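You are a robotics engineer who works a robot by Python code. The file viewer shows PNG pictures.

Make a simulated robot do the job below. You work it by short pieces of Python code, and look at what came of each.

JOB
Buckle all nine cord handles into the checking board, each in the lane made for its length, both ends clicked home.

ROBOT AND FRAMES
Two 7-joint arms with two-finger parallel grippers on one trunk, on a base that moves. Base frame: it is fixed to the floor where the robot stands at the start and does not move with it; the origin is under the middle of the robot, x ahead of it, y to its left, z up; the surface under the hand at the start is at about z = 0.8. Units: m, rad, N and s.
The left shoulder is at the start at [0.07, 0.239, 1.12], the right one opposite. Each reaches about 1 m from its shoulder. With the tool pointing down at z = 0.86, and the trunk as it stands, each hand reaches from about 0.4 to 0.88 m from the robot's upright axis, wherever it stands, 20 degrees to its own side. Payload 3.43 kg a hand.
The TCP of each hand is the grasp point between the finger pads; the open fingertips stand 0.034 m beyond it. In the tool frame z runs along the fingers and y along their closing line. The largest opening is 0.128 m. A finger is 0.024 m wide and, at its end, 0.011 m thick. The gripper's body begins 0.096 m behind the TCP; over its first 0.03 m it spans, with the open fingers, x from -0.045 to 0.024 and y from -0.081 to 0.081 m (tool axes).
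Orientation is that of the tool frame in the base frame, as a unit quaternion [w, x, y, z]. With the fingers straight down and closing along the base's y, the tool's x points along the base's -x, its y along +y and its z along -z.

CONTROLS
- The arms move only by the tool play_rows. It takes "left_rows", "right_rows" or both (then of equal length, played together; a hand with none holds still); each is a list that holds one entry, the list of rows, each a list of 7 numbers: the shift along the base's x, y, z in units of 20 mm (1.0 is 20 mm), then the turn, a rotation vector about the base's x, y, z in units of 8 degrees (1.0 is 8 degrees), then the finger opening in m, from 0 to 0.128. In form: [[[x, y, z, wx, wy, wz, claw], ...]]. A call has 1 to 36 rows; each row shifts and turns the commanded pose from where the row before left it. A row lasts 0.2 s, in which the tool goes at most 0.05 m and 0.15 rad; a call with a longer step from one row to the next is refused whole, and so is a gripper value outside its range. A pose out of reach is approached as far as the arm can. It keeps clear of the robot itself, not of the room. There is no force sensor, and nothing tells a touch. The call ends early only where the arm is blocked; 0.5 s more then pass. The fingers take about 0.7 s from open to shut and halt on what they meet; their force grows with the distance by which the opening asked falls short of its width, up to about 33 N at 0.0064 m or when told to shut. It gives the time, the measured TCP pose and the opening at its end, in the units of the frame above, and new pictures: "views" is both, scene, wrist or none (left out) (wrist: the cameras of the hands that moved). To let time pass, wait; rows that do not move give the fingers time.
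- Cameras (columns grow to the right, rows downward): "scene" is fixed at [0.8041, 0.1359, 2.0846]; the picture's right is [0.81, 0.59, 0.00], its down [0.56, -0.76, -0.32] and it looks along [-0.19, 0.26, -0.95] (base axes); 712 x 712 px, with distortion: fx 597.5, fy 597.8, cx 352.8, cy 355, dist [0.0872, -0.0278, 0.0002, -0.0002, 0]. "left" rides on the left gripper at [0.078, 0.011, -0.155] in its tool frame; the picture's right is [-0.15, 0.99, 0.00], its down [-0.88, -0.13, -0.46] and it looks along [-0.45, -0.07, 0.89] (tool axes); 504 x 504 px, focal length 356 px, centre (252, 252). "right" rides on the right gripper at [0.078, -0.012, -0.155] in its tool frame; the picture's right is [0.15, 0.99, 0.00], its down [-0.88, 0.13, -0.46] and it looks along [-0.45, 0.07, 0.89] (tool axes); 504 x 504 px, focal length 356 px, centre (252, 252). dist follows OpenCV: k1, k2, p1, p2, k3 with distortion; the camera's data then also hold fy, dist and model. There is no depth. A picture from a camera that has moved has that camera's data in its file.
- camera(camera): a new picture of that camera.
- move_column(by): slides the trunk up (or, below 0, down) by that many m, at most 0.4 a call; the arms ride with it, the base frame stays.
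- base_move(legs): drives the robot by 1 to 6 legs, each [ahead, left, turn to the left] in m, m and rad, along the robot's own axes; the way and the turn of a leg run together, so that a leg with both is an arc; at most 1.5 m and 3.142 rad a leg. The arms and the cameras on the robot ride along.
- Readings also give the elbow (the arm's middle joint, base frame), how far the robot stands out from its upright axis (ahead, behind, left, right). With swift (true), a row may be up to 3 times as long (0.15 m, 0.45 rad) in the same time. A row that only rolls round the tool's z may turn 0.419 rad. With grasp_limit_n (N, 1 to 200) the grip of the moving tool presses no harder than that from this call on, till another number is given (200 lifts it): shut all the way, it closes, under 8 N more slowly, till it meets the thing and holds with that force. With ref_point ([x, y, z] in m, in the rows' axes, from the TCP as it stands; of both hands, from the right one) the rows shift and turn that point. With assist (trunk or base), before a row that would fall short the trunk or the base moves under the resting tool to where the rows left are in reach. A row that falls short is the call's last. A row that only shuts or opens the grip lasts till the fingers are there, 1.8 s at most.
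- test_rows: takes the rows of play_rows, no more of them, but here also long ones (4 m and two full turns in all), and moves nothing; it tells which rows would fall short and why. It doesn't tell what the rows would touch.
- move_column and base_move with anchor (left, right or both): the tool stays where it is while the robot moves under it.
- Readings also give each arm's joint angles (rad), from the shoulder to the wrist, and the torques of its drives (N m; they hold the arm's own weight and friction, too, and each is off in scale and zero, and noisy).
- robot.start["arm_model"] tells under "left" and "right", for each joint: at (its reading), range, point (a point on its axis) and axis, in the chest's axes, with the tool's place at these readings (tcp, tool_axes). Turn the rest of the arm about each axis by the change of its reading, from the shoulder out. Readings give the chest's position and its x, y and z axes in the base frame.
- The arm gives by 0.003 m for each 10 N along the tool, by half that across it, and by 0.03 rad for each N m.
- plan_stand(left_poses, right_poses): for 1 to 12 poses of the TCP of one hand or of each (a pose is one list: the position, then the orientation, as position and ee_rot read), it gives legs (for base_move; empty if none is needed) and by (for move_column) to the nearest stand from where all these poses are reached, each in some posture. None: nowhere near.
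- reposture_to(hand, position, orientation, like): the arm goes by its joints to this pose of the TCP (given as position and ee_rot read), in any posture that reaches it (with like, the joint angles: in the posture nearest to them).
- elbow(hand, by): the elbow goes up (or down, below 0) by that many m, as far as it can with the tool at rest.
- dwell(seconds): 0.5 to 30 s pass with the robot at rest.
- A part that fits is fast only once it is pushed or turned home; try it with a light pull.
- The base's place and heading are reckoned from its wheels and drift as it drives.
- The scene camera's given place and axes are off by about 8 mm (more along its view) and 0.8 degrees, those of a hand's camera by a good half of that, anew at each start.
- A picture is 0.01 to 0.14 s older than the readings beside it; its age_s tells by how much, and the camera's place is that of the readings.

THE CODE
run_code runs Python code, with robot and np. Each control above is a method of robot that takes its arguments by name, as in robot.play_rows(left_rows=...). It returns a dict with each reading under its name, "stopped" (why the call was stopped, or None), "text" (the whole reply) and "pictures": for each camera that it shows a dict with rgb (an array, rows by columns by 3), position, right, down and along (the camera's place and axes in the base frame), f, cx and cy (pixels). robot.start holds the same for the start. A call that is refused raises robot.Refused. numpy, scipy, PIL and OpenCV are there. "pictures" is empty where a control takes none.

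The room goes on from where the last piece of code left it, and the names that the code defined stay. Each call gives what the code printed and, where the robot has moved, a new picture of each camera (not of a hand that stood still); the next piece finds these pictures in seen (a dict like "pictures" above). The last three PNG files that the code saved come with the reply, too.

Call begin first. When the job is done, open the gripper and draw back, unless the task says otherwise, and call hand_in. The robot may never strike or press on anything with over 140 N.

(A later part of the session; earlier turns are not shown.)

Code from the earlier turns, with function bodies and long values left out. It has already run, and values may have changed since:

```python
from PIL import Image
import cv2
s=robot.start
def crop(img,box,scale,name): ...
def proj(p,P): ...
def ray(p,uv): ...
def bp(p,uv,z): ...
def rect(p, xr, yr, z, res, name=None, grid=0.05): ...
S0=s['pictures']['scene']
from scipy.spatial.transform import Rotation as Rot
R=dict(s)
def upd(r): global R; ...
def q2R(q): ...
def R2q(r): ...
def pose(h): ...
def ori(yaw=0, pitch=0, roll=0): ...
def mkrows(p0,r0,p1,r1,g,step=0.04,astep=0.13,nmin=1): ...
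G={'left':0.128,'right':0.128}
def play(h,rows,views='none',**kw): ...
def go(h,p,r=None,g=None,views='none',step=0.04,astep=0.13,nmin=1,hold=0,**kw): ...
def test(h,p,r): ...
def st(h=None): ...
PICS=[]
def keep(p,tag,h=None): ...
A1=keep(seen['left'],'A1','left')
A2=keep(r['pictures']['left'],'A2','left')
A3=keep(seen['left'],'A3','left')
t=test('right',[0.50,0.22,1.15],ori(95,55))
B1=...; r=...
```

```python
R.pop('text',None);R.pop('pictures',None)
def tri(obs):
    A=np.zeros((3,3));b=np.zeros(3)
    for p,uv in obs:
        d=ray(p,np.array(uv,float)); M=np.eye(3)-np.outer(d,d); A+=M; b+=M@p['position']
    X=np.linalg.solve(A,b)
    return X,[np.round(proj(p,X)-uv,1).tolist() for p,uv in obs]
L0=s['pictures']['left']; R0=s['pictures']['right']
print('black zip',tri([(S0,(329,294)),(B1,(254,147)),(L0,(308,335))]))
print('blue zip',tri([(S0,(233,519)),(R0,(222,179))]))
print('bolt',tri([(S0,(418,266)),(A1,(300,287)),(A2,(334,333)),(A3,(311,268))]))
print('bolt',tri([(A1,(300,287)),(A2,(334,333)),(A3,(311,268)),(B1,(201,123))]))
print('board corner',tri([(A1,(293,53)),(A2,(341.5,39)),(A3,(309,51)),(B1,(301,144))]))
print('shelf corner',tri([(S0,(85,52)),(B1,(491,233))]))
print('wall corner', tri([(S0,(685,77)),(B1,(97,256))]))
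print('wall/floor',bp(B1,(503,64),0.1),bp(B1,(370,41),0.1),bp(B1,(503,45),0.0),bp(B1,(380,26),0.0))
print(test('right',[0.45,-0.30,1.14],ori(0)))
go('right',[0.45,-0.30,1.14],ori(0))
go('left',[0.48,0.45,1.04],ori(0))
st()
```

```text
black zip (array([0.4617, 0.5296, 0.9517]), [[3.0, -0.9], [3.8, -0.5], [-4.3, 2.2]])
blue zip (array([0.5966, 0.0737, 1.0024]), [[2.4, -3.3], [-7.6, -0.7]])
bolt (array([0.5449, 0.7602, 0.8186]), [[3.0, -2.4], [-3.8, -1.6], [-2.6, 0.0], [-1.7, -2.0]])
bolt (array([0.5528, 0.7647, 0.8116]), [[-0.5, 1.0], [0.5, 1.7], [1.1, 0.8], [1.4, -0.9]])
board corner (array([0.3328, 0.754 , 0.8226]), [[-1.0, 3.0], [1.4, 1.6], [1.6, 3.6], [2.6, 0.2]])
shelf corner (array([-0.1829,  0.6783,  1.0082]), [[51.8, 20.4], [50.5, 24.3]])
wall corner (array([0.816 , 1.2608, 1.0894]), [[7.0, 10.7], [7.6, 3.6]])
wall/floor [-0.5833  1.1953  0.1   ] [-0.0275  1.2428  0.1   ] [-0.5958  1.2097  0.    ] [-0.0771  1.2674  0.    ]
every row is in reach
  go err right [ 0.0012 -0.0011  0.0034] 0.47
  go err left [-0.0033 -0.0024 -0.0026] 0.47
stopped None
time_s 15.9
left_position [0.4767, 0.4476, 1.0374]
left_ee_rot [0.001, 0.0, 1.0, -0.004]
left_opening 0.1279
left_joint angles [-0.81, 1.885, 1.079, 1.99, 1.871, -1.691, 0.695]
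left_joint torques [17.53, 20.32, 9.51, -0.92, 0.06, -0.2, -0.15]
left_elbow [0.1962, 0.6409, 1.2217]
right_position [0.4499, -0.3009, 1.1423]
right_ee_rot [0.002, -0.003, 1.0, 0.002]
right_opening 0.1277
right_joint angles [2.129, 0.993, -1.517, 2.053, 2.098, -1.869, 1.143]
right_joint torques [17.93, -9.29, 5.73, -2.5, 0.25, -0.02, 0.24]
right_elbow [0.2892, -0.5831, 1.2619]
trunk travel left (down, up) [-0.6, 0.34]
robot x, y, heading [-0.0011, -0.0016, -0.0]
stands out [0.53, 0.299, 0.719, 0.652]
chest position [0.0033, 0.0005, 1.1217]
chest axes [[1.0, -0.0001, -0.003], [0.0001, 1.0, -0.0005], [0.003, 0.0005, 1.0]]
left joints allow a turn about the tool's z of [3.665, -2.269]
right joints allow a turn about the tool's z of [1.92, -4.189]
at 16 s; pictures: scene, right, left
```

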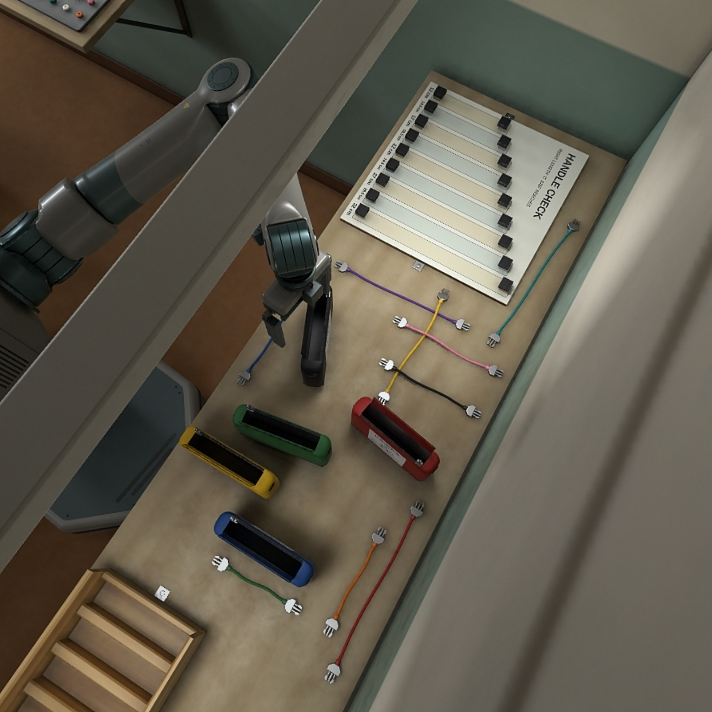

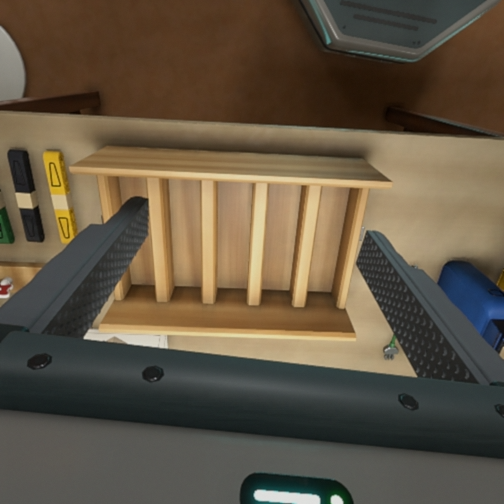

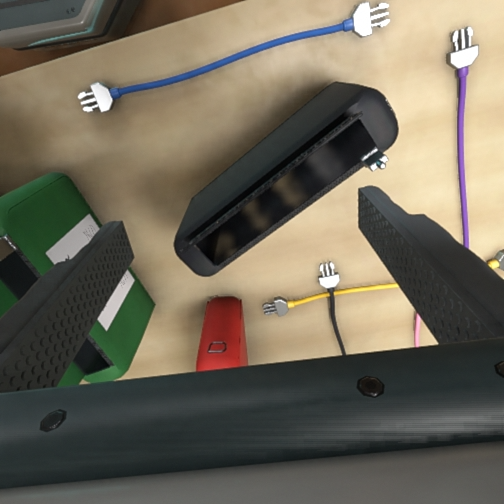

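```python
r=upd(robot.move_column(by=0.08))
r=upd(robot.base_move(legs=[[-0.02,0.44,0.0],[0,0,0.105]]))
st()
```

```text
stopped None
time_s 21.0
left_position [0.4131, 0.9313, 1.1179]
left_ee_rot [0.0, -0.05, 0.999, 0.0]
left_opening 0.1279
left_joint angles [-0.789, 1.892, 1.061, 1.986, 1.878, -1.696, 0.695]
left_joint torques [17.08, 18.99, 9.66, -1.11, 0.05, -0.4, -0.15]
left_elbow [0.1165, 1.0917, 1.3032]
right_position [0.4629, 0.1818, 1.2223]
right_ee_rot [0.001, -0.054, 0.999, 0.003]
right_opening 0.1277
right_joint angles [2.149, 0.991, -1.532, 2.044, 2.107, -1.868, 1.136]
right_joint torques [16.7, -10.15, 5.74, -2.69, 0.36, 0.07, 0.31]
right_elbow [0.3322, -0.1101, 1.342]
trunk travel left (down, up) [-0.679, 0.261]
robot x, y, heading [-0.0177, 0.439, 0.103]
stands out [0.53, 0.299, 0.716, 0.653]
chest position [-0.0116, 0.4385, 1.1985]
chest axes [[0.9948, 0.1016, -0.003], [-0.1016, 0.9948, 0.0008], [0.0031, -0.0005, 1.0]]
left joints allow a turn about the tool's z of [3.665, -2.269]
right joints allow a turn about the tool's z of [1.92, -4.189]
at 21 s; pictures: scene, right, left
```

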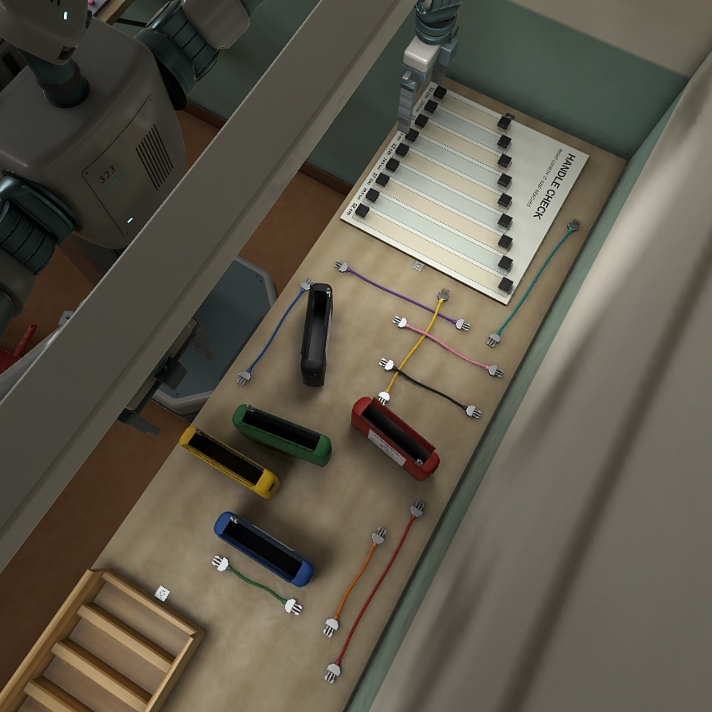

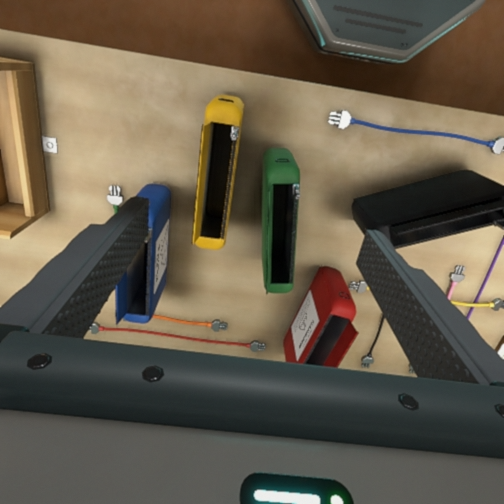

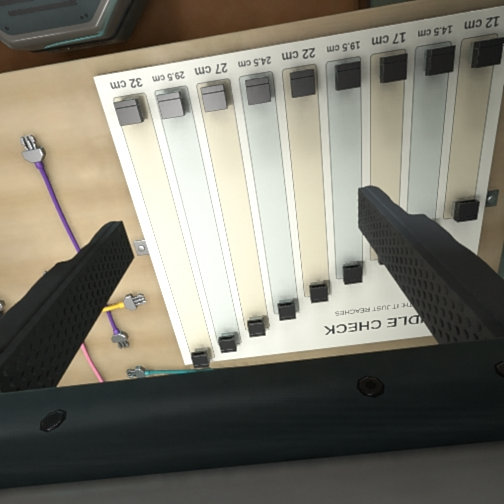

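```python
keep(seen['left'],'C0','left')
def fine(h,p,r=None,tol=0.0004,atol=0.25,it=3,verbose=False,**kw):
    if r is None: r=pose(h)[1]
    for i in range(it):
        p0,r0=pose(h)
        e=np.array(p)-p0; ea=(r*r0.inv()).as_rotvec()
        if verbose: print('   e',e*1000,np.degrees(ea))
        if np.linalg.norm(e)<tol and np.degrees(np.linalg.norm(ea))<atol: break
        if np.linalg.norm(e)>0.012: print('fine: big error',e); break
        out=play(h,mkrows(p0,r0,p,r,G[h])+[[0]*6+[G[h]]],**kw)
        if out.get('stopped'): break
    p0,r0=pose(h)
    if verbose: print('   e final',(np.array(p)-p0)*1000,np.degrees((r*r0.inv()).as_rotvec()))
def go(h,p,r=None,g=None,views='none',step=0.04,astep=0.13,nmin=1,hold=0,warn=0.005,**kw):
    p0,r0=pose(h)
    if r is None: r=r0
    if g is None: g=G[h]
    G[h]=g
    rows=mkrows(p0,r0,p,r,g,step,astep,nmin)+[[0]*6+[g]]*hold
    out=play(h,rows,views,**kw)
    p1,r1=pose(h)
    e=np.linalg.norm(p1-p); ea=np.degrees((r1*r.inv()).magnitude())
    if e>warn or ea>1.5: print('  go err',h,(p1-np.array(p)),round(ea,2))
    return out
def snap(h,tag='',wait=0):
    if wait: upd(robot.dwell(seconds=wait))
    r=upd(robot.camera(camera=h))
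    return keep(r['pictures'][h],tag,h if h!='scene' else None)
def show(p,name='a.png',box=(0,0,504,504),scale=2,flip=True,gamma=1.0):
    im=p['rgb'][box[1]:box[3],box[0]:box[2]]
    if gamma!=1: im=(255*(im/255.)**gamma).astype(np.uint8)
    if flip: im=im[::-1,::-1]
    Image.fromarray(im).resize((int(im.shape[1]*scale),int(im.shape[0]*scale)),Image.BICUBIC).save(name)
print(test('left',[0.60,0.97,0.93],ori(6,40)))
go('left',[0.60,0.97,0.93],ori(6,40))
fine('left',[0.60,0.97,0.93],ori(6,40),verbose=True)
C1=snap('left','C1',0.5); show(C1,gamma=0.6)
st('left')
```

```text
every row is in reach
   e [ 1.9 -0.7 -1.4] [ 0.2521 -0.2854 -0.0157]
   e [ 0.1 -0.7  1.9] [-0.0212  0.0632  0.0141]
   e [ 0.1 -1.4 -0.5] [-0.0212  0.0632  0.0141]
   e final [-1.1  0.9  0.9] [-0.1287  0.0575 -0.0251]
stopped None
time_s 25.8
left_position [0.6012, 0.969, 0.9291]
left_ee_rot [0.342, -0.05, 0.938, 0.019]
left_opening 0.1279
left_joint angles [-0.983, 2.072, 0.497, 1.902, 0.829, -0.552, 1.299]
left_joint torques [22.93, 15.13, 9.56, -0.38, -0.17, -0.08, -0.12]
left_elbow [0.1894, 1.0706, 1.2985]
trunk travel left (down, up) [-0.679, 0.261]
robot x, y, heading [-0.0177, 0.4392, 0.103]
stands out [0.699, 0.299, 0.694, 0.652]
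chest position [-0.012, 0.4396, 1.2007]
chest axes [[0.9948, 0.1014, -0.0033], [-0.1014, 0.9948, -0.0004], [0.0033, 0.0007, 1.0]]
left joints allow a turn about the tool's z of [5.76, -1.745]
taken
at 26 s; pictures: scene, left, a.png
```

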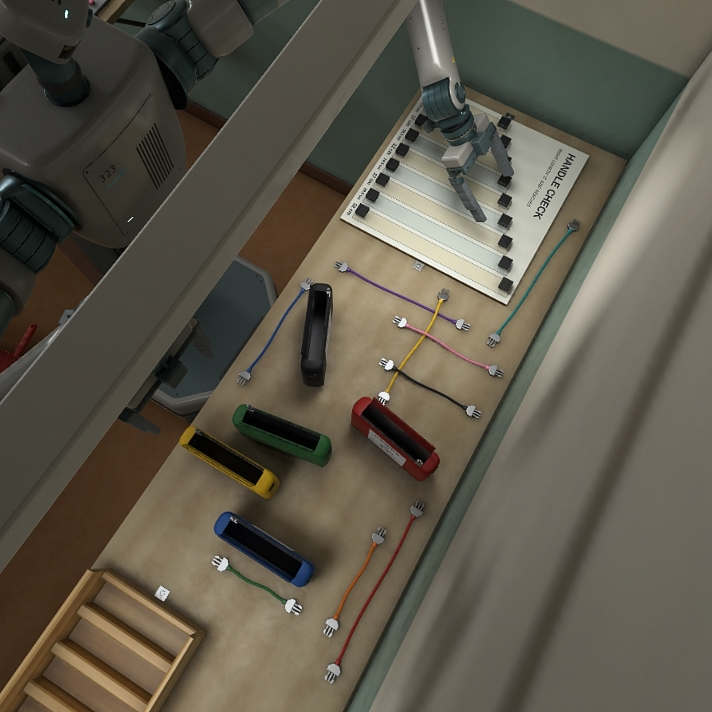

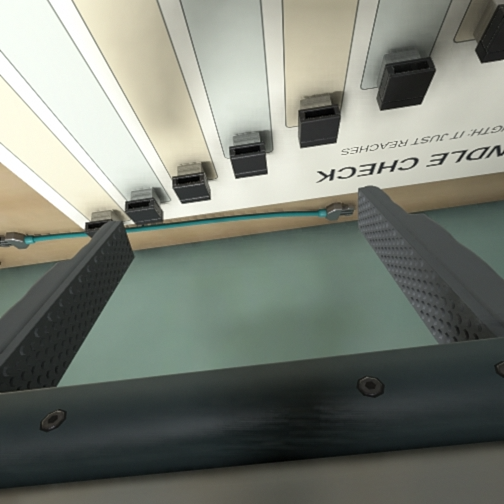

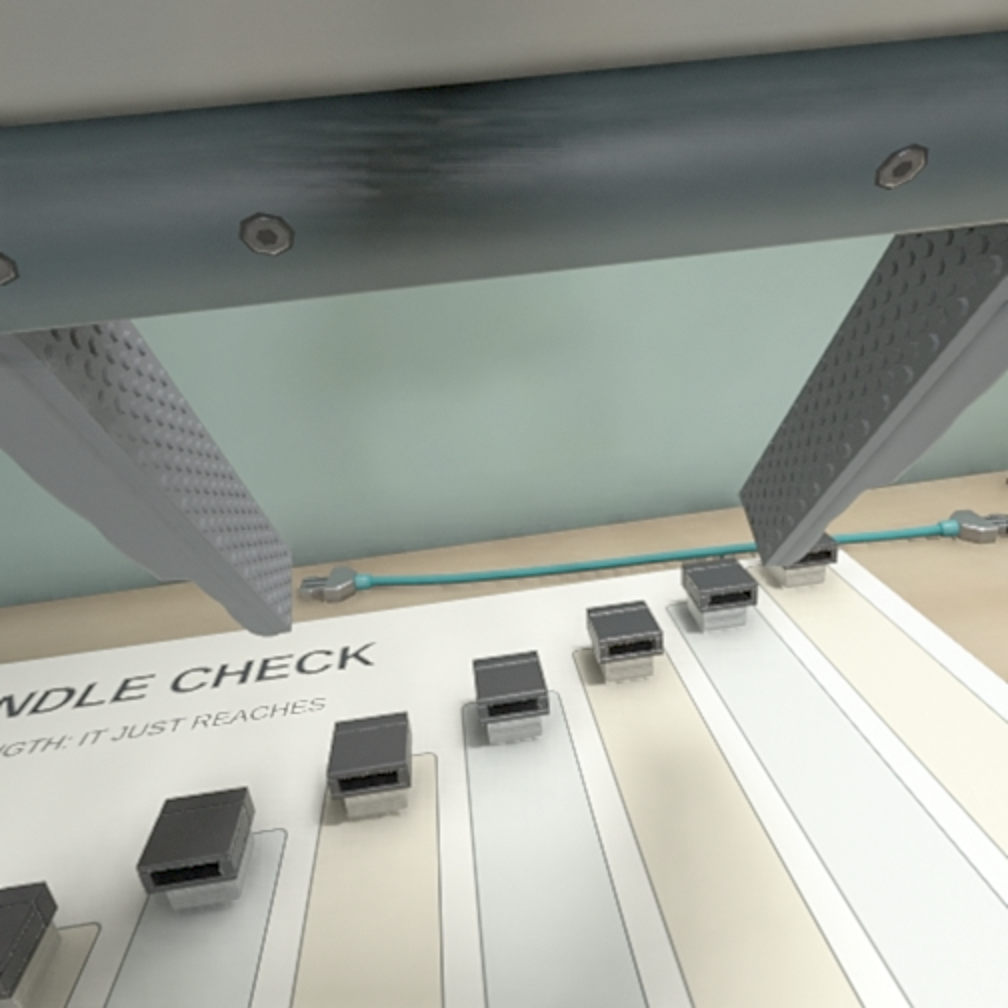

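```python
CAL=[C1]
poses=[([0.60,0.98,0.95],ori(6,0)),([0.66,0.90,0.93],ori(6,-10)),([0.55,1.08,0.93],ori(6,0)),([0.42,1.10,0.93],ori(6,0)),
([0.38,0.98,0.92],ori(6,0)),([0.38,0.86,0.92],ori(6,-8)),([0.46,0.95,1.02],ori(6,-10)),([0.46,0.98,0.96],ori(50,0)),([0.46,1.0,0.96],ori(90,0)),([0.46,0.98,0.96],ori(-40,0)),([0.46,0.95,0.96],ori(-85,0))]
for i,(p,o) in enumerate(poses):
    t=test('left',p,o)
    if not t.startswith('every'): print(i,t); continue
    go('left',p,o)
    CAL.append(snap('left',f'cal{i}',0.5))
    print(i,R['left_position'],R['left_elbow'],R['left_joint angles'])
def sheet(ps,name='a.png',cols=4,size=378):
    rows=(len(ps)+cols-1)//cols
    im=Image.new('RGB',(cols*size,rows*size))
    for i,p in enumerate(ps):
        a=p if isinstance(p,np.ndarray) else p['rgb'][::-1,::-1]
        im.paste(Image.fromarray(a).resize((size,size),Image.LANCZOS),((i%cols)*size,(i//cols)*size))
    im.save(name)
sheet(CAL)
```

```text
0 [0.5996, 0.9782, 0.9502] [0.287, 0.9962, 1.3358] [-1.042, 2.377, 0.531, 1.367, 2.14, -1.061, 0.25]
1 left hand would fall short: row 2, 3 (row 2: joint 1, 2 at its end (1 is at the shoulder); short by 0.006 m and 0.017 rad; another posture of the arm reaches the last pose; with assist the robot looks for a place from which the rows are in reach)
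2 [0.5495, 1.08, 0.9313] [0.2377, 1.0412, 1.3106] [-1.035, 2.211, 0.494, 1.304, 2.096, -1.086, 0.073]
3 [0.4189, 1.0999, 0.9285] [0.1048, 1.0939, 1.3041] [-0.635, 1.92, 0.234, 1.663, 1.834, -1.127, 0.19]
4 [0.3808, 0.979, 0.9211] [0.0984, 1.0906, 1.3166] [-0.548, 1.941, 0.171, 2.059, 1.677, -1.068, 0.6]
5 [0.3786, 0.8617, 0.9208] [0.2048, 1.0403, 1.363] [-0.787, 2.217, 0.358, 2.176, 1.813, -0.977, 0.86]
6 [0.4614, 0.9498, 1.0199] [0.1978, 1.0361, 1.3844] [-0.714, 2.227, 0.435, 1.756, 2.096, -1.29, 0.428]
7 [0.4613, 0.9804, 0.9588] [0.1788, 1.0467, 1.3737] [-0.689, 2.176, 0.264, 1.843, 1.939, -0.986, 1.216]
8 [0.4593, 0.9993, 0.9592] [0.1784, 1.0413, 1.3882] [-0.653, 2.22, 0.155, 1.805, 2.025, -0.927, 1.826]
9 [0.4589, 0.9807, 0.9599] [0.1595, 1.0696, 1.3331] [-0.756, 2.065, 0.435, 1.85, 1.831, -1.119, -0.295]
10 [0.4608, 0.9482, 0.9604] [0.1697, 1.0681, 1.3347] [-0.801, 2.08, 0.508, 1.902, 1.808, -1.134, -0.986]
at 51 s; pictures: scene, left, a.png
```

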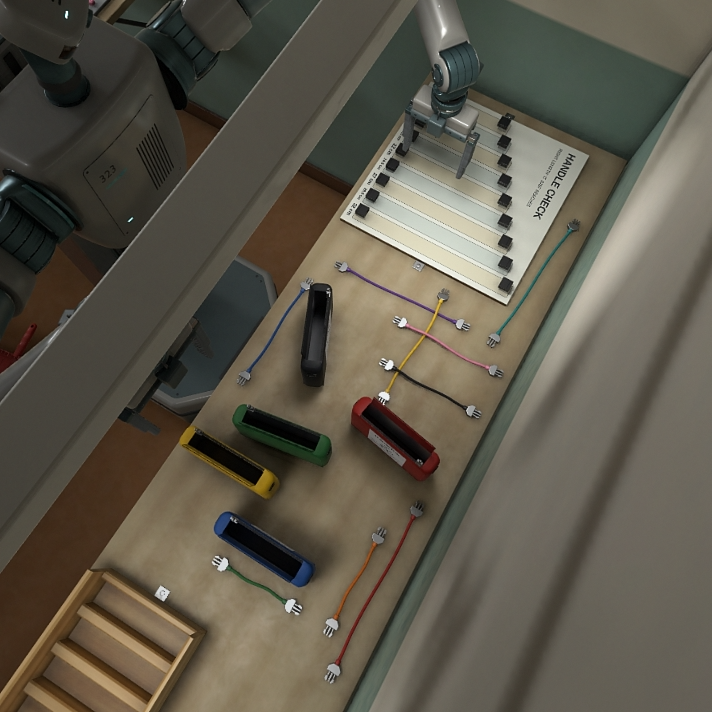

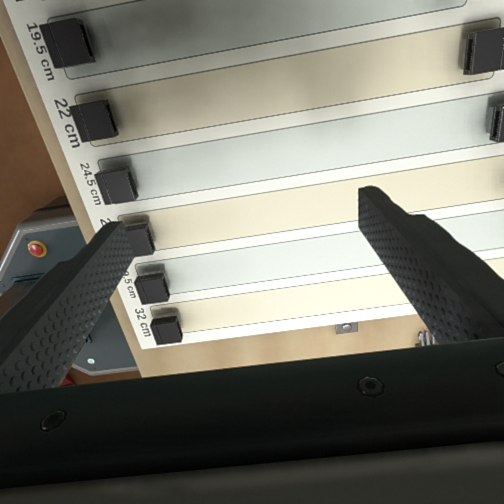

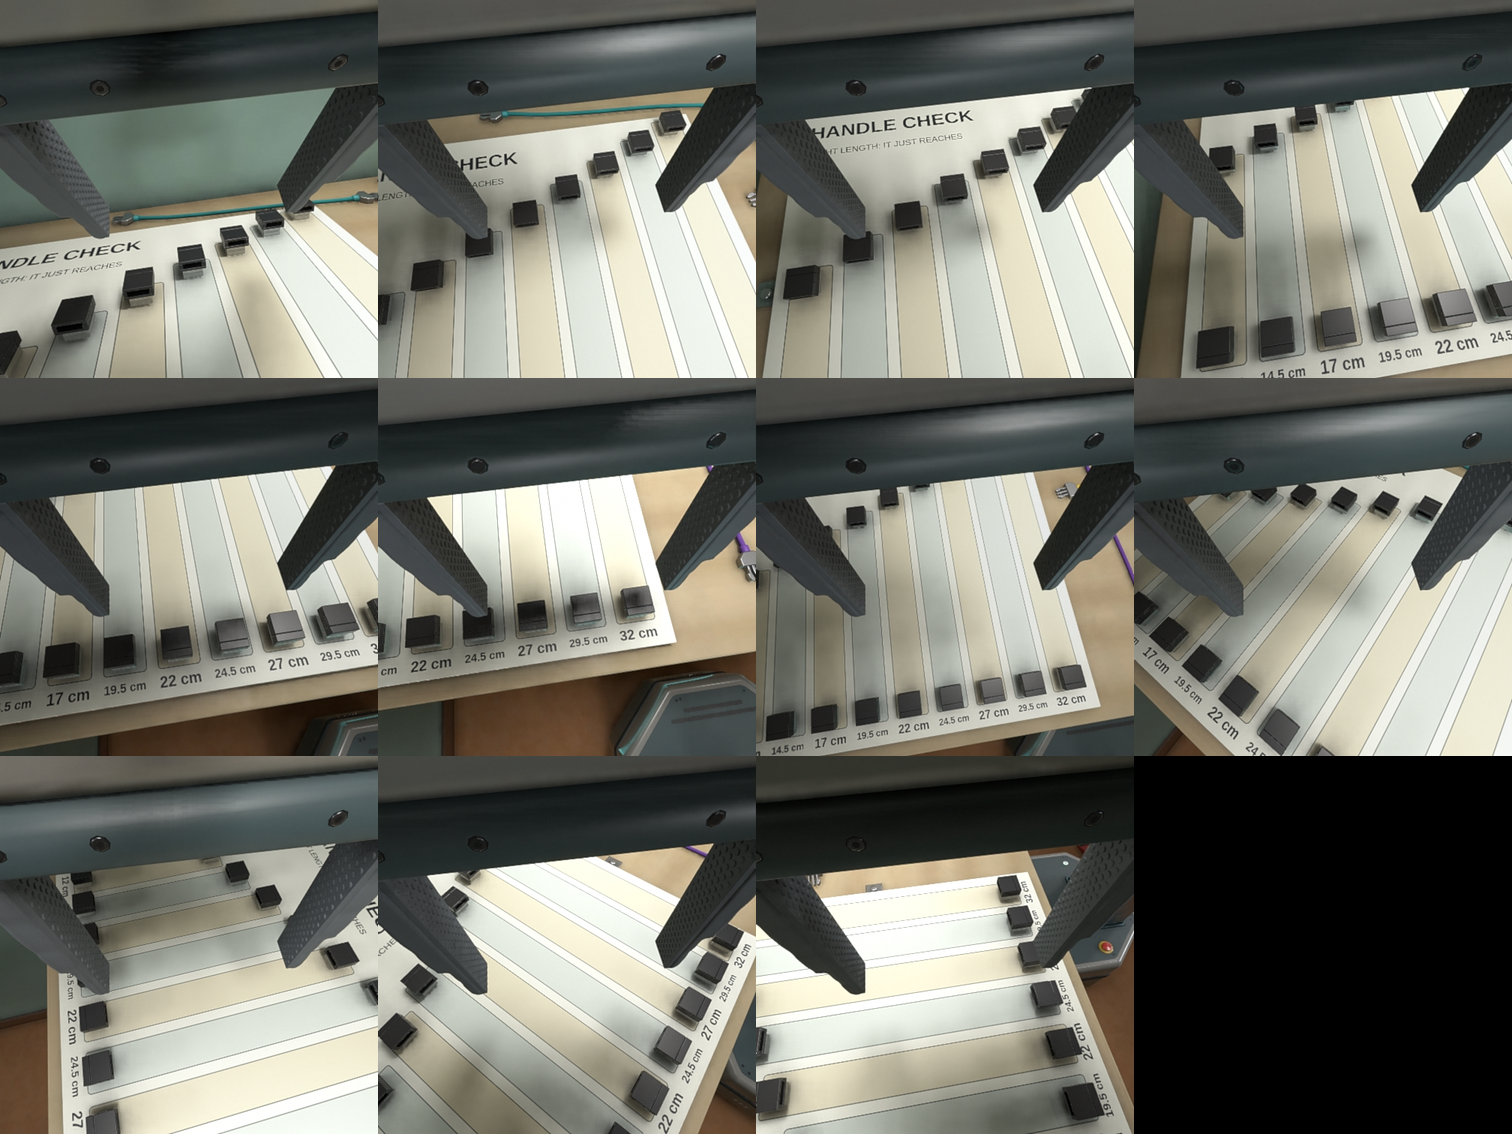

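```python
import pickle
def save():
    pickle.dump(PICS,open('pics.pkl','wb'))
C0=[p for p in PICS if p['tag']=='C0'][0]
for p in CAL[:3]+[C0]:
    Rc=np.stack([p['right'],p['down'],p['along']],1)
    print(p['rot'].inv().apply(p['position']-p['tcp']), (p['rot'].inv().as_matrix()@Rc).T.ravel())
ims=[rect(p,(0.24,0.80),(0.72,1.30),0.815,0.00075) for p in (C0,CAL[6],CAL[2],CAL[10])]
Image.fromarray(np.vstack([np.hstack(ims[:2]),np.hstack(ims[2:])])).save('a.png')
```

```text
[ 0.0778  0.0112 -0.1538] [-0.1482  0.989   0.0031 -0.8807 -0.1304 -0.4552 -0.4497 -0.0703  0.8904]
[ 0.0781  0.0118 -0.1539] [-0.1499  0.9887  0.0009 -0.8801 -0.133  -0.4558 -0.4506 -0.0691  0.8901]
[ 0.0777  0.0115 -0.1534] [-0.1445  0.9895  0.0004 -0.8809 -0.1285 -0.4555 -0.4507 -0.0662  0.8902]
[ 0.0772  0.012  -0.1538] [-0.1449  0.9895  0.0028 -0.881  -0.1277 -0.4557 -0.4505 -0.0685  0.8901]
at 51 s; pictures: a.png
```

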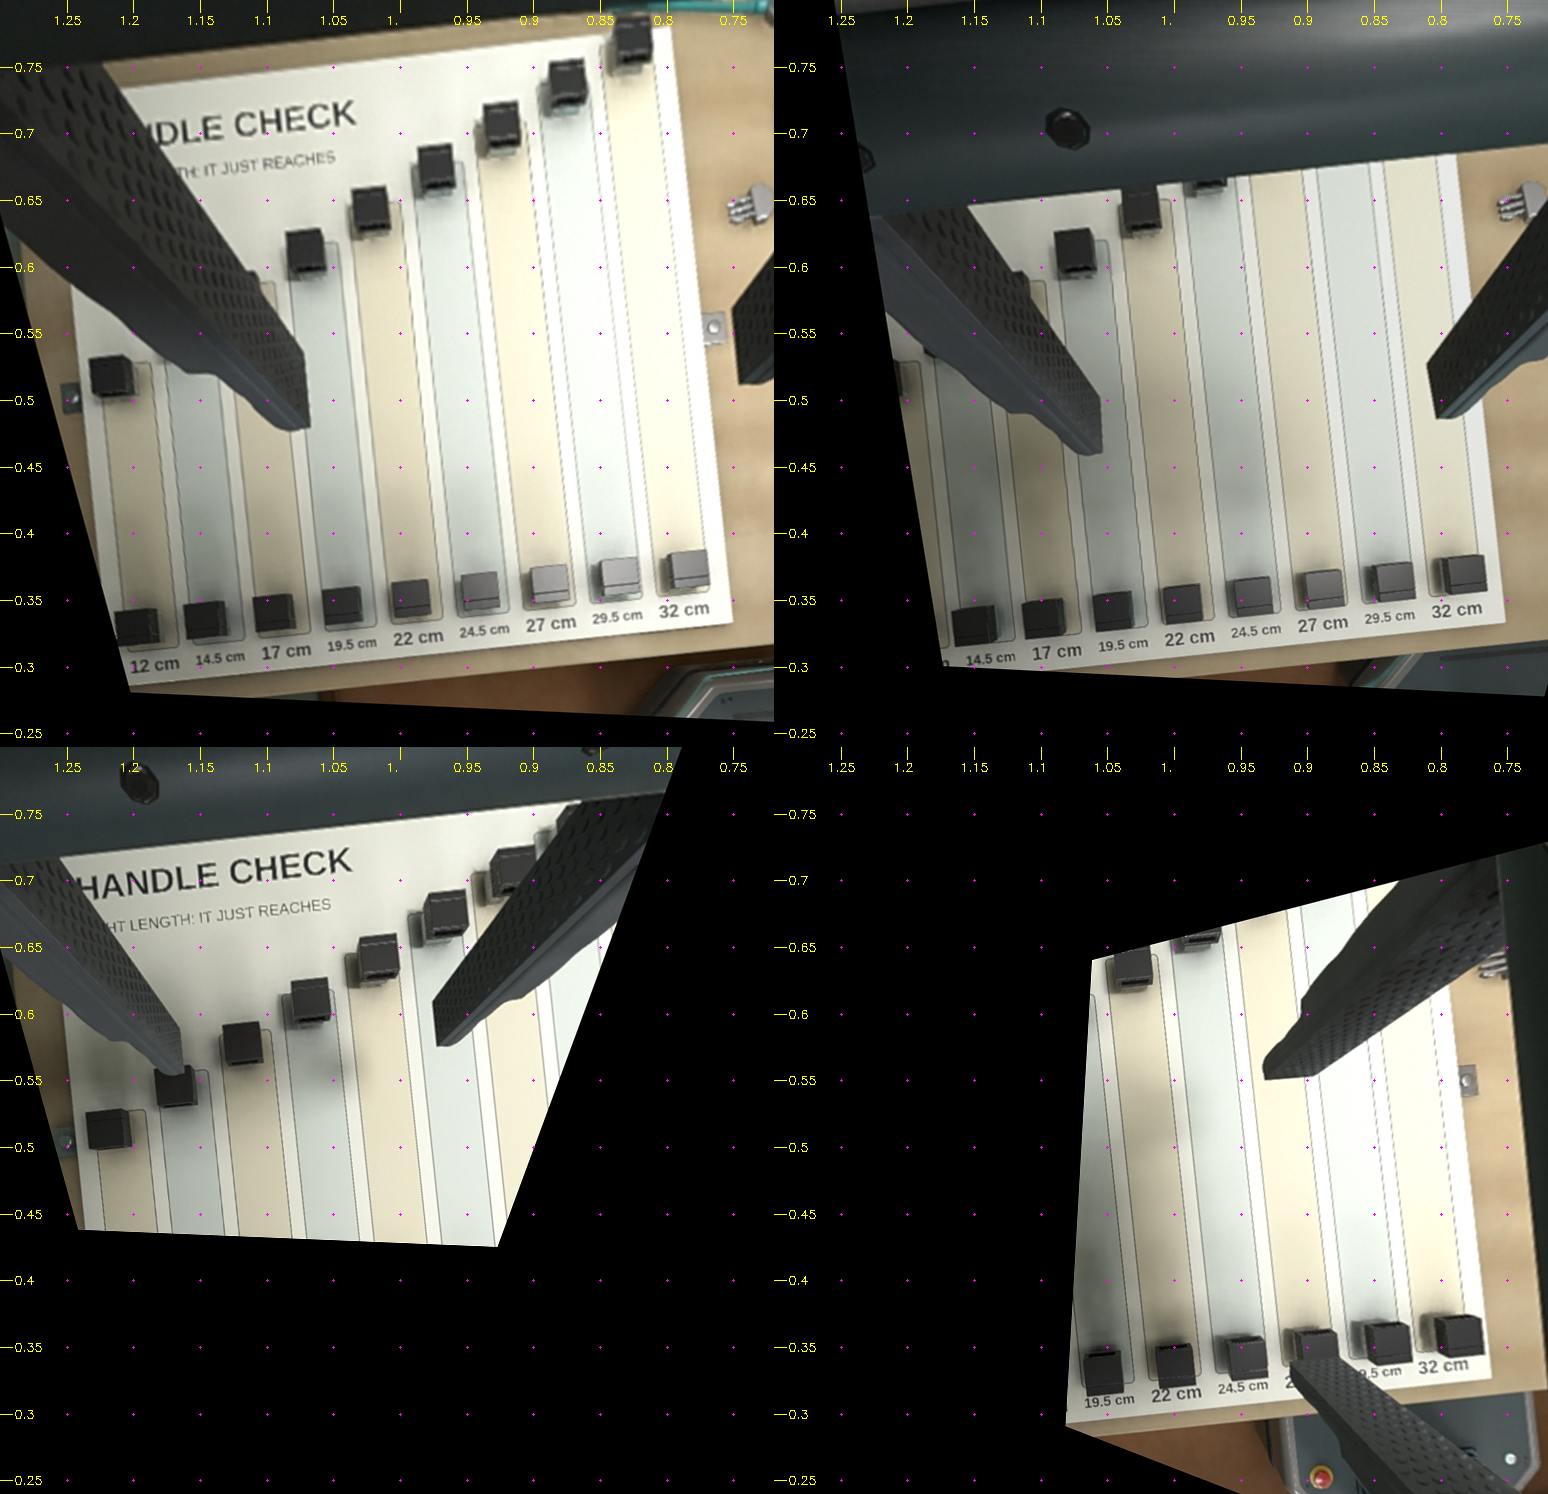

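```python
def zoom(p,c,half=40,scale=8,gamma=0.55,flip=False):
    x,y=int(round(c[0])),int(round(c[1]))
    im=cv2.getRectSubPix(p['rgb'],(2*half+1,2*half+1),(x,y))
    im=(255*(im/255.)**gamma).astype(np.uint8)
    if flip: im=im[::-1,::-1]
    return cv2.resize(im,None,fx=scale,fy=scale,interpolation=cv2.INTER_CUBIC)
def grid(ims,cols,name='a.png'):
    while len(ims)%cols: ims=ims+[np.zeros_like(ims[0])]
    Image.fromarray(np.vstack([np.hstack(ims[i:i+cols]) for i in range(0,len(ims),cols)])).save(name)
grid([zoom(C1,(405,78),scale=6),zoom(C1,(320,120),scale=6),zoom(CAL[10],(95,120),scale=6),zoom(CAL[10],(470,50),scale=6),zoom(A2,(410,105),scale=6),zoom(A2,(50,128),scale=6)],3)
```

```text
at 51 s; pictures: a.png
```

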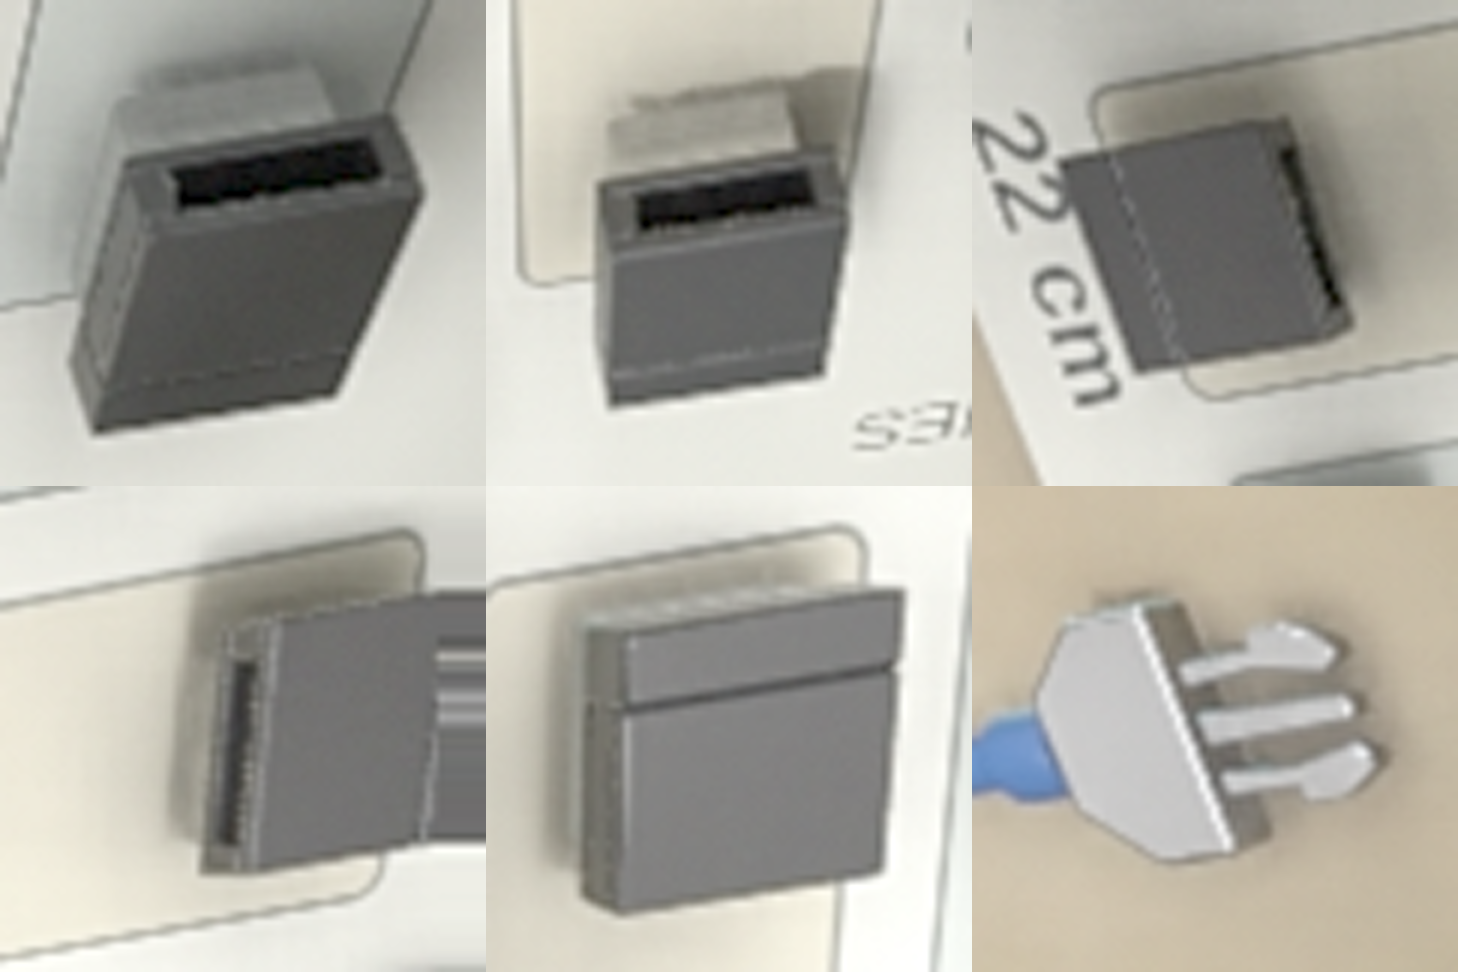

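```python
from scipy.optimize import least_squares
from scipy.ndimage import map_coordinates, gaussian_filter, gaussian_filter1d
from scipy.spatial import ConvexHull
GEO=dict(v9=0.036,pitch=0.05,hw=0.0195,ua=0.023,ub=0.236,Lu=0.446,Lv=0.47,un=0.051,uf=0.208,ls=0.026,sw=0.0128,zt=0.024,zb=0.013,step=0.025)
GK=list(GEO)
def gvec(g): return np.array([g[k] for k in GK]+[1.0])
def lin(**kw):
    a=np.zeros(len(GK)+1)
    for k,v in kw.items(): a[-1 if k=='c' else GK.index(k)]+=v
    return a
def sock_corners(k,end):
    vc=lin(v9=1,pitch=9-k)
    us=[lin(un=1),lin(un=1,ls=-1)] if end=='n' else [lin(uf=1,step=k-1),lin(uf=1,step=k-1,ls=1)]
    return np.array([[u,vc+sg*lin(sw=1),lin(**{z:1})] for u in us for sg in(-1,1) for z in('zt','zb')])
def ridge_segs():
    L=[]
    for k in range(1,10):
        vc=lin(v9=1,pitch=9-k); ue=lin(ub=1,step=k-1); ua=lin(ua=1); z=lin()
        for sg in(-1,1):
            L.append((np.array([ua+lin(c=.005),vc+sg*lin(hw=1),z]),np.array([ue-lin(c=.005),vc+sg*lin(hw=1),z])))
        for u in(ua,ue):
            L.append((np.array([u,vc-lin(hw=1,c=-.004),z]),np.array([u,vc+lin(hw=1,c=-.004),z])))
    return L
RS=ridge_segs(); SC={(k,e):sock_corners(k,e) for k in range(1,10) for e in'nf'}
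z_=lin(); BC=[np.array([z_,z_,z_]),np.array([lin(Lu=1),z_,z_]),np.array([lin(Lu=1),lin(Lv=1),z_]),np.array([z_,lin(Lv=1),z_])]
def camT(p):  # given camera pose -> (R,t), columns right,down,along
    M=np.stack([p['right'],p['down'],p['along']],1)
    return Rot.from_matrix(M),np.array(p['position'],float)
def mul(A,B): return (A[0]*B[0],A[0].apply(B[1])+A[1])
def inv(A): r=A[0].inv(); return (r,-r.apply(A[1]))
def v2T(v): return (Rot.from_rotvec(v[:3]),np.array(v[3:6]))
def T2v(T): return np.r_[T[0].as_rotvec(),T[1]]
F=355.9; CC=np.array([252.,252.])
def pj(T,X):  # T: camera pose in X's frame
    d=T[0].inv().apply(np.atleast_2d(X)-T[1]); return CC+F*d[:,:2]/np.maximum(d[:,2:3],1e-3)
def mkcam(T,rgb=None):
    M=T[0].as_matrix(); return dict(position=T[1],right=M[:,0],down=M[:,1],along=M[:,2],f=F,cx=CC[0],cy=CC[1],rgb=rgb)
def nomTC(h):
    ps=[p for p in PICS if p.get('hand')==h]
    Ts=[mul(inv((p['rot'],p['tcp'])),camT(p)) for p in ps]
    return (Rot.concatenate([t[0] for t in Ts]).mean(),np.mean([t[1] for t in Ts],0))
TC={'left':nomTC('left')}; HE={'left':np.zeros(6)}
def fingmask(h,g,pad=7):
    T=mul(TC[h],v2T(HE[h])); m=np.zeros((504,504),np.uint8)
    for sg in(-1,1):
        P=[[x,sg*(g/2+y),z] for x in(-.012,.012) for y,z in((0,.034),(.011,.034),(.022,-0.005),(.026,-.09),(0,-.09))]
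        uv=pj(T,np.array(P)); cv2.fillConvexPoly(m,cv2.convexHull(uv.astype(np.int32)),1)
    poly=[[0,393],[504,336],[504,504],[0,504]] if h=='left' else [[0,330],[504,385],[504,504],[0,504]]
    cv2.fillConvexPoly(m,np.array(poly),1)
    return cv2.dilate(m,np.ones((2*pad+1,2*pad+1),np.uint8))
def gray(p):
    if 'gray' not in p: p['gray']=p['rgb'].astype(np.float32).mean(2)
    return p['gray']
def measure(p,T,g,rng=4,kinds='rsb',mask=None,spacing=6):
    gv=gvec(g); I=gray(p)
    if mask is None: mask=fingmask(p['hand'],p.get('g',0.128))
    smask=np.zeros((504,504),np.uint8); segs=[]
    for key,C in SC.items():
        X=C@gv
        if (T[0].inv().apply(X-T[1])[:,2]<0.03).any(): continue
        uv=pj(T,X)
        if uv[:,0].max()<0 or uv[:,0].min()>504 or uv[:,1].max()<0 or uv[:,1].min()>504: continue
        X0=X.copy(); X0[:,2]=0
        cv2.fillConvexPoly(smask,cv2.convexHull(np.vstack([uv,pj(T,X0*0.8+X0.mean(0)*0.2)]).astype(np.int32)),1)
        hv=ConvexHull(uv).vertices
        if 's' in kinds:
            for a,b in zip(hv,np.roll(hv,-1)): segs.append((C[a],C[b],'s',uv.mean(0)))
    smask=cv2.dilate(smask,np.ones((7,7),np.uint8))
    if 'r' in kinds: segs+=[(a,b,'r',None) for a,b in RS]
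    if 'b' in kinds: segs+=[(BC[i],BC[(i+1)%4],'b',None) for i in range(4)]
    Ls=[];Ms=[];Ns=[];Ks=[]
    ts=np.arange(-rng-3,rng+3.01,0.25)
    for a,b,kind,cen in segs:
        A,B=a@gv,b@gv; ln=np.linalg.norm(A-B)
        dist=max(0.1,np.linalg.norm((A+B)/2-T[1])) if kind=='s' else 0.25
        n=max(1,int(ln*F/dist/(spacing if kind!='s' else spacing/2)))
        f=(np.arange(n)+.5)/n
        if kind=='s': f=0.12+0.76*f
        X=A+f[:,None]*(B-A)
        ok=T[0].inv().apply(X-T[1])[:,2]>0.03
        uv=pj(T,X); d=pj(T,X+(B-A)/ln*1e-3)-uv; d/=np.linalg.norm(d,axis=1,keepdims=True)+1e-12
        N=np.stack([-d[:,1],d[:,0]],1)
        ok&=(uv>rng+3).all(1)&(uv<500-rng).all(1)
        ii=np.clip(uv.astype(int),0,503)
        ok&=mask[ii[:,1],ii[:,0]]==0
        if kind!='s': ok&=smask[ii[:,1],ii[:,0]]==0
        if not ok.any(): continue
        f,uv,N,d,X=f[ok],uv[ok],N[ok],d[ok],X[ok]
        if kind=='s': N*=np.sign(((uv-cen)*N).sum(1))[:,None]
        if kind=='b':
            cb=np.array([g['Lu']/2,g['Lv']/2,0]); N*=np.sign(((pj(T,X+(cb-X)*0.01)-uv)*N).sum(1))[:,None]
        prof=0
        offs=(-1,0,1) if kind=='s' else (-2,-1,0,1,2)
        for o in offs:
            Q=uv[:,None,:]+ts[None,:,None]*N[:,None,:]+o*d[:,None,:]
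            prof=prof+map_coordinates(I,[Q[...,1],Q[...,0]],order=1,mode='nearest')/len(offs)
        if kind=='r': resp=gaussian_filter1d(prof,3.2,axis=1,order=2)*16/prof.mean(1,keepdims=True); thr=0.03
        else: resp=gaussian_filter1d(prof,2.5,axis=1,order=1)*4/prof.max(1,keepdims=True); thr=0.12 if kind=='s' else 0.06
        resp[:,:12]=-9;resp[:,-12:]=-9
        j=resp.argmax(1); r=np.arange(len(j)); r0=resp[r,j]; rm=resp[r,j-1]; rp=resp[r,j+1]
        good=(r0>thr)&(rm>-8)&(rp>-8)
        t=ts[j]+0.25*0.5*(rm-rp)/np.minimum(rm-2*r0+rp,-1e-9)
        for i in np.where(good)[0]:
            Ls.append(a+f[i]*(b-a));Ms.append(uv[i]+t[i]*N[i]);Ns.append(N[i]);Ks.append(kind)
    return dict(L=np.array(Ls),M=np.array(Ms),N=np.array(Ns),K=np.array(Ks))
def resid(m,T,gv): return ((pj(T,m['L']@gv)-m['M'])*m['N']).sum(1)
def overlay(p,T,g,m=None,scale=2):
    im=cv2.resize(p['rgb'],None,fx=scale,fy=scale,interpolation=cv2.INTER_CUBIC); gv=gvec(g)
    S=lambda uv:tuple(int(round(((x+.5)*scale-.5)*16)) for x in uv)
    if m is None:
        for C in SC.values():
            uv=pj(T,C@gv)
            if np.abs(uv).max()>2000: continue
            for a,b in((0,2),(2,6),(6,4),(4,0),(1,3),(0,1),(2,3)): cv2.line(im,S(uv[a]),S(uv[b]),(0,255,0),1,cv2.LINE_AA,4)
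    else:
        r=resid(m,T,gv)
        for q,e in zip(m['M'],r): cv2.circle(im,S(q),24,(0,200,0) if abs(e)<0.7 else (255,0,0),-1,cv2.LINE_AA,4)
    return im
BP=np.array([0,0,np.radians(5.9),0.331,0.754,0.813])
CS=[C0]+CAL
def Tcb(p,he=None,bp_=None):
    return mul(inv(v2T(BP if bp_ is None else bp_)),mul(camT(p),v2T(HE[p['hand']] if he is None else he)))
grid([overlay(p,Tcb(p),GEO,scale=1) for p in CS],4)
```

```text
at 51 s; pictures: none, as the robot has not moved
```

View /workdir/runs/start0/a.png

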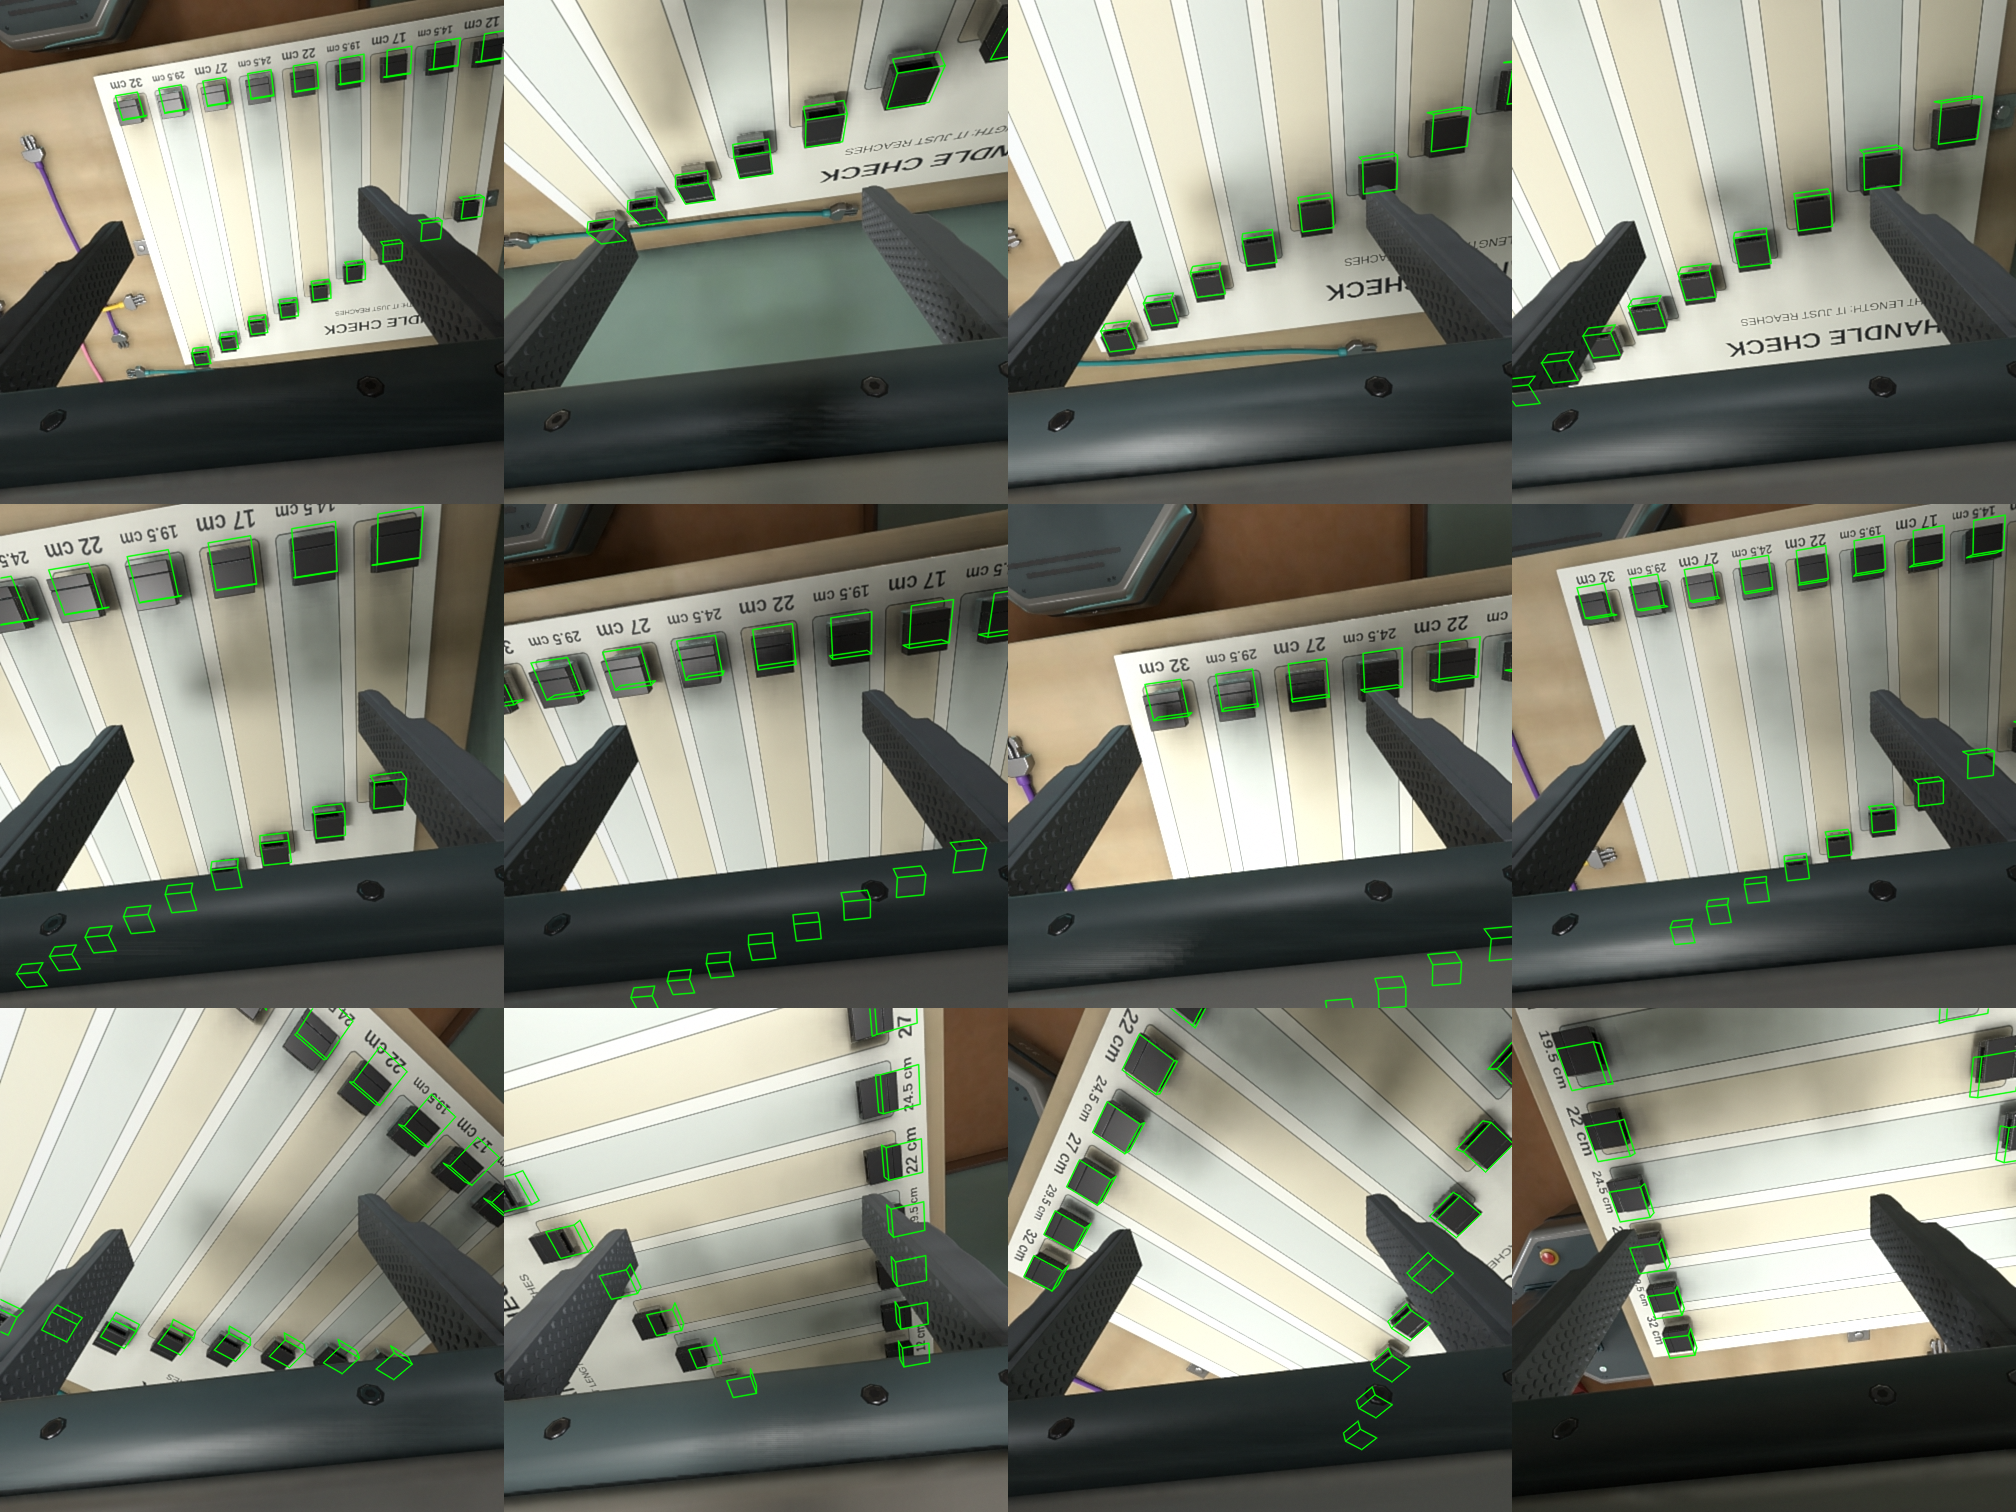

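```python
man={0:{'n9':(131,110),'n5':(302,82),'n2':(440,59),'f1':(466,210),'f5':(319,292),'f9':(200,358)},
5:{'n8':(52,181),'n5':(271,146),'n3':(422,123)},9:{'n6':(373,84),'n5':(378,157),'f5':(50,238),'f3':(148,316)},
11:{'n4':(69,42),'n5':(95,120),'n6':(116,185),'n9':(165,326),'f5':(485,50)},8:{'n6':(311,37),'n5':(365,82),'n4':(412,121),'f5':(114,331),'f3':(230,346)},
10:{'n5':(142,57),'n9':(40,262),'f5':(477,135),'f6':(448,205)},2:{'f6':(250,251),'f3':(438,135),'f9':(110,341)},1:{'f4':(406,82),'f5':(320,127),'f7':(191,186)}}
def f0(x):
    he=x[:6]; b=np.r_[0,0,x[6:10]]; g=dict(GEO); g['uf']=x[10]; gv=gvec(g); out=[]
    for i,d in man.items():
        T=Tcb(CS[i],he,b)
        for k,uv in d.items(): out+=list(pj(T,(SC[(int(k[1]),k[0])]@gv).mean(0))[0]-uv)
    return np.r_[out,he[:3]/0.01,he[3:]/0.005]
o=least_squares(f0,np.r_[np.zeros(6),BP[2:],GEO['uf']],x_scale=0.01,loss='soft_l1')
print(o.x,np.std(o.fun))
HE['left']=o.x[:6]; BP=np.r_[0,0,o.x[6:10]]; GEO['uf']=o.x[10]
def rectB(p,T,ur,vr,w,res,gridsp=None):
    return rect(mkcam(T,p['rgb']),ur,vr,w,res,None,gridsp)
ims=[rectB(CS[i],Tcb(CS[i]),(-0.02,0.48),(-0.02,0.5),0,0.00075,0.05) for i in (0,3,5,11)]
grid(ims,2)
```

```text
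[-0.0004  0.0125  0.0013  0.0037  0.0008  0.0044  0.1081  0.3399  0.7599  0.8106  0.2074] 22.60857229719386
at 51 s; pictures: a.png
```

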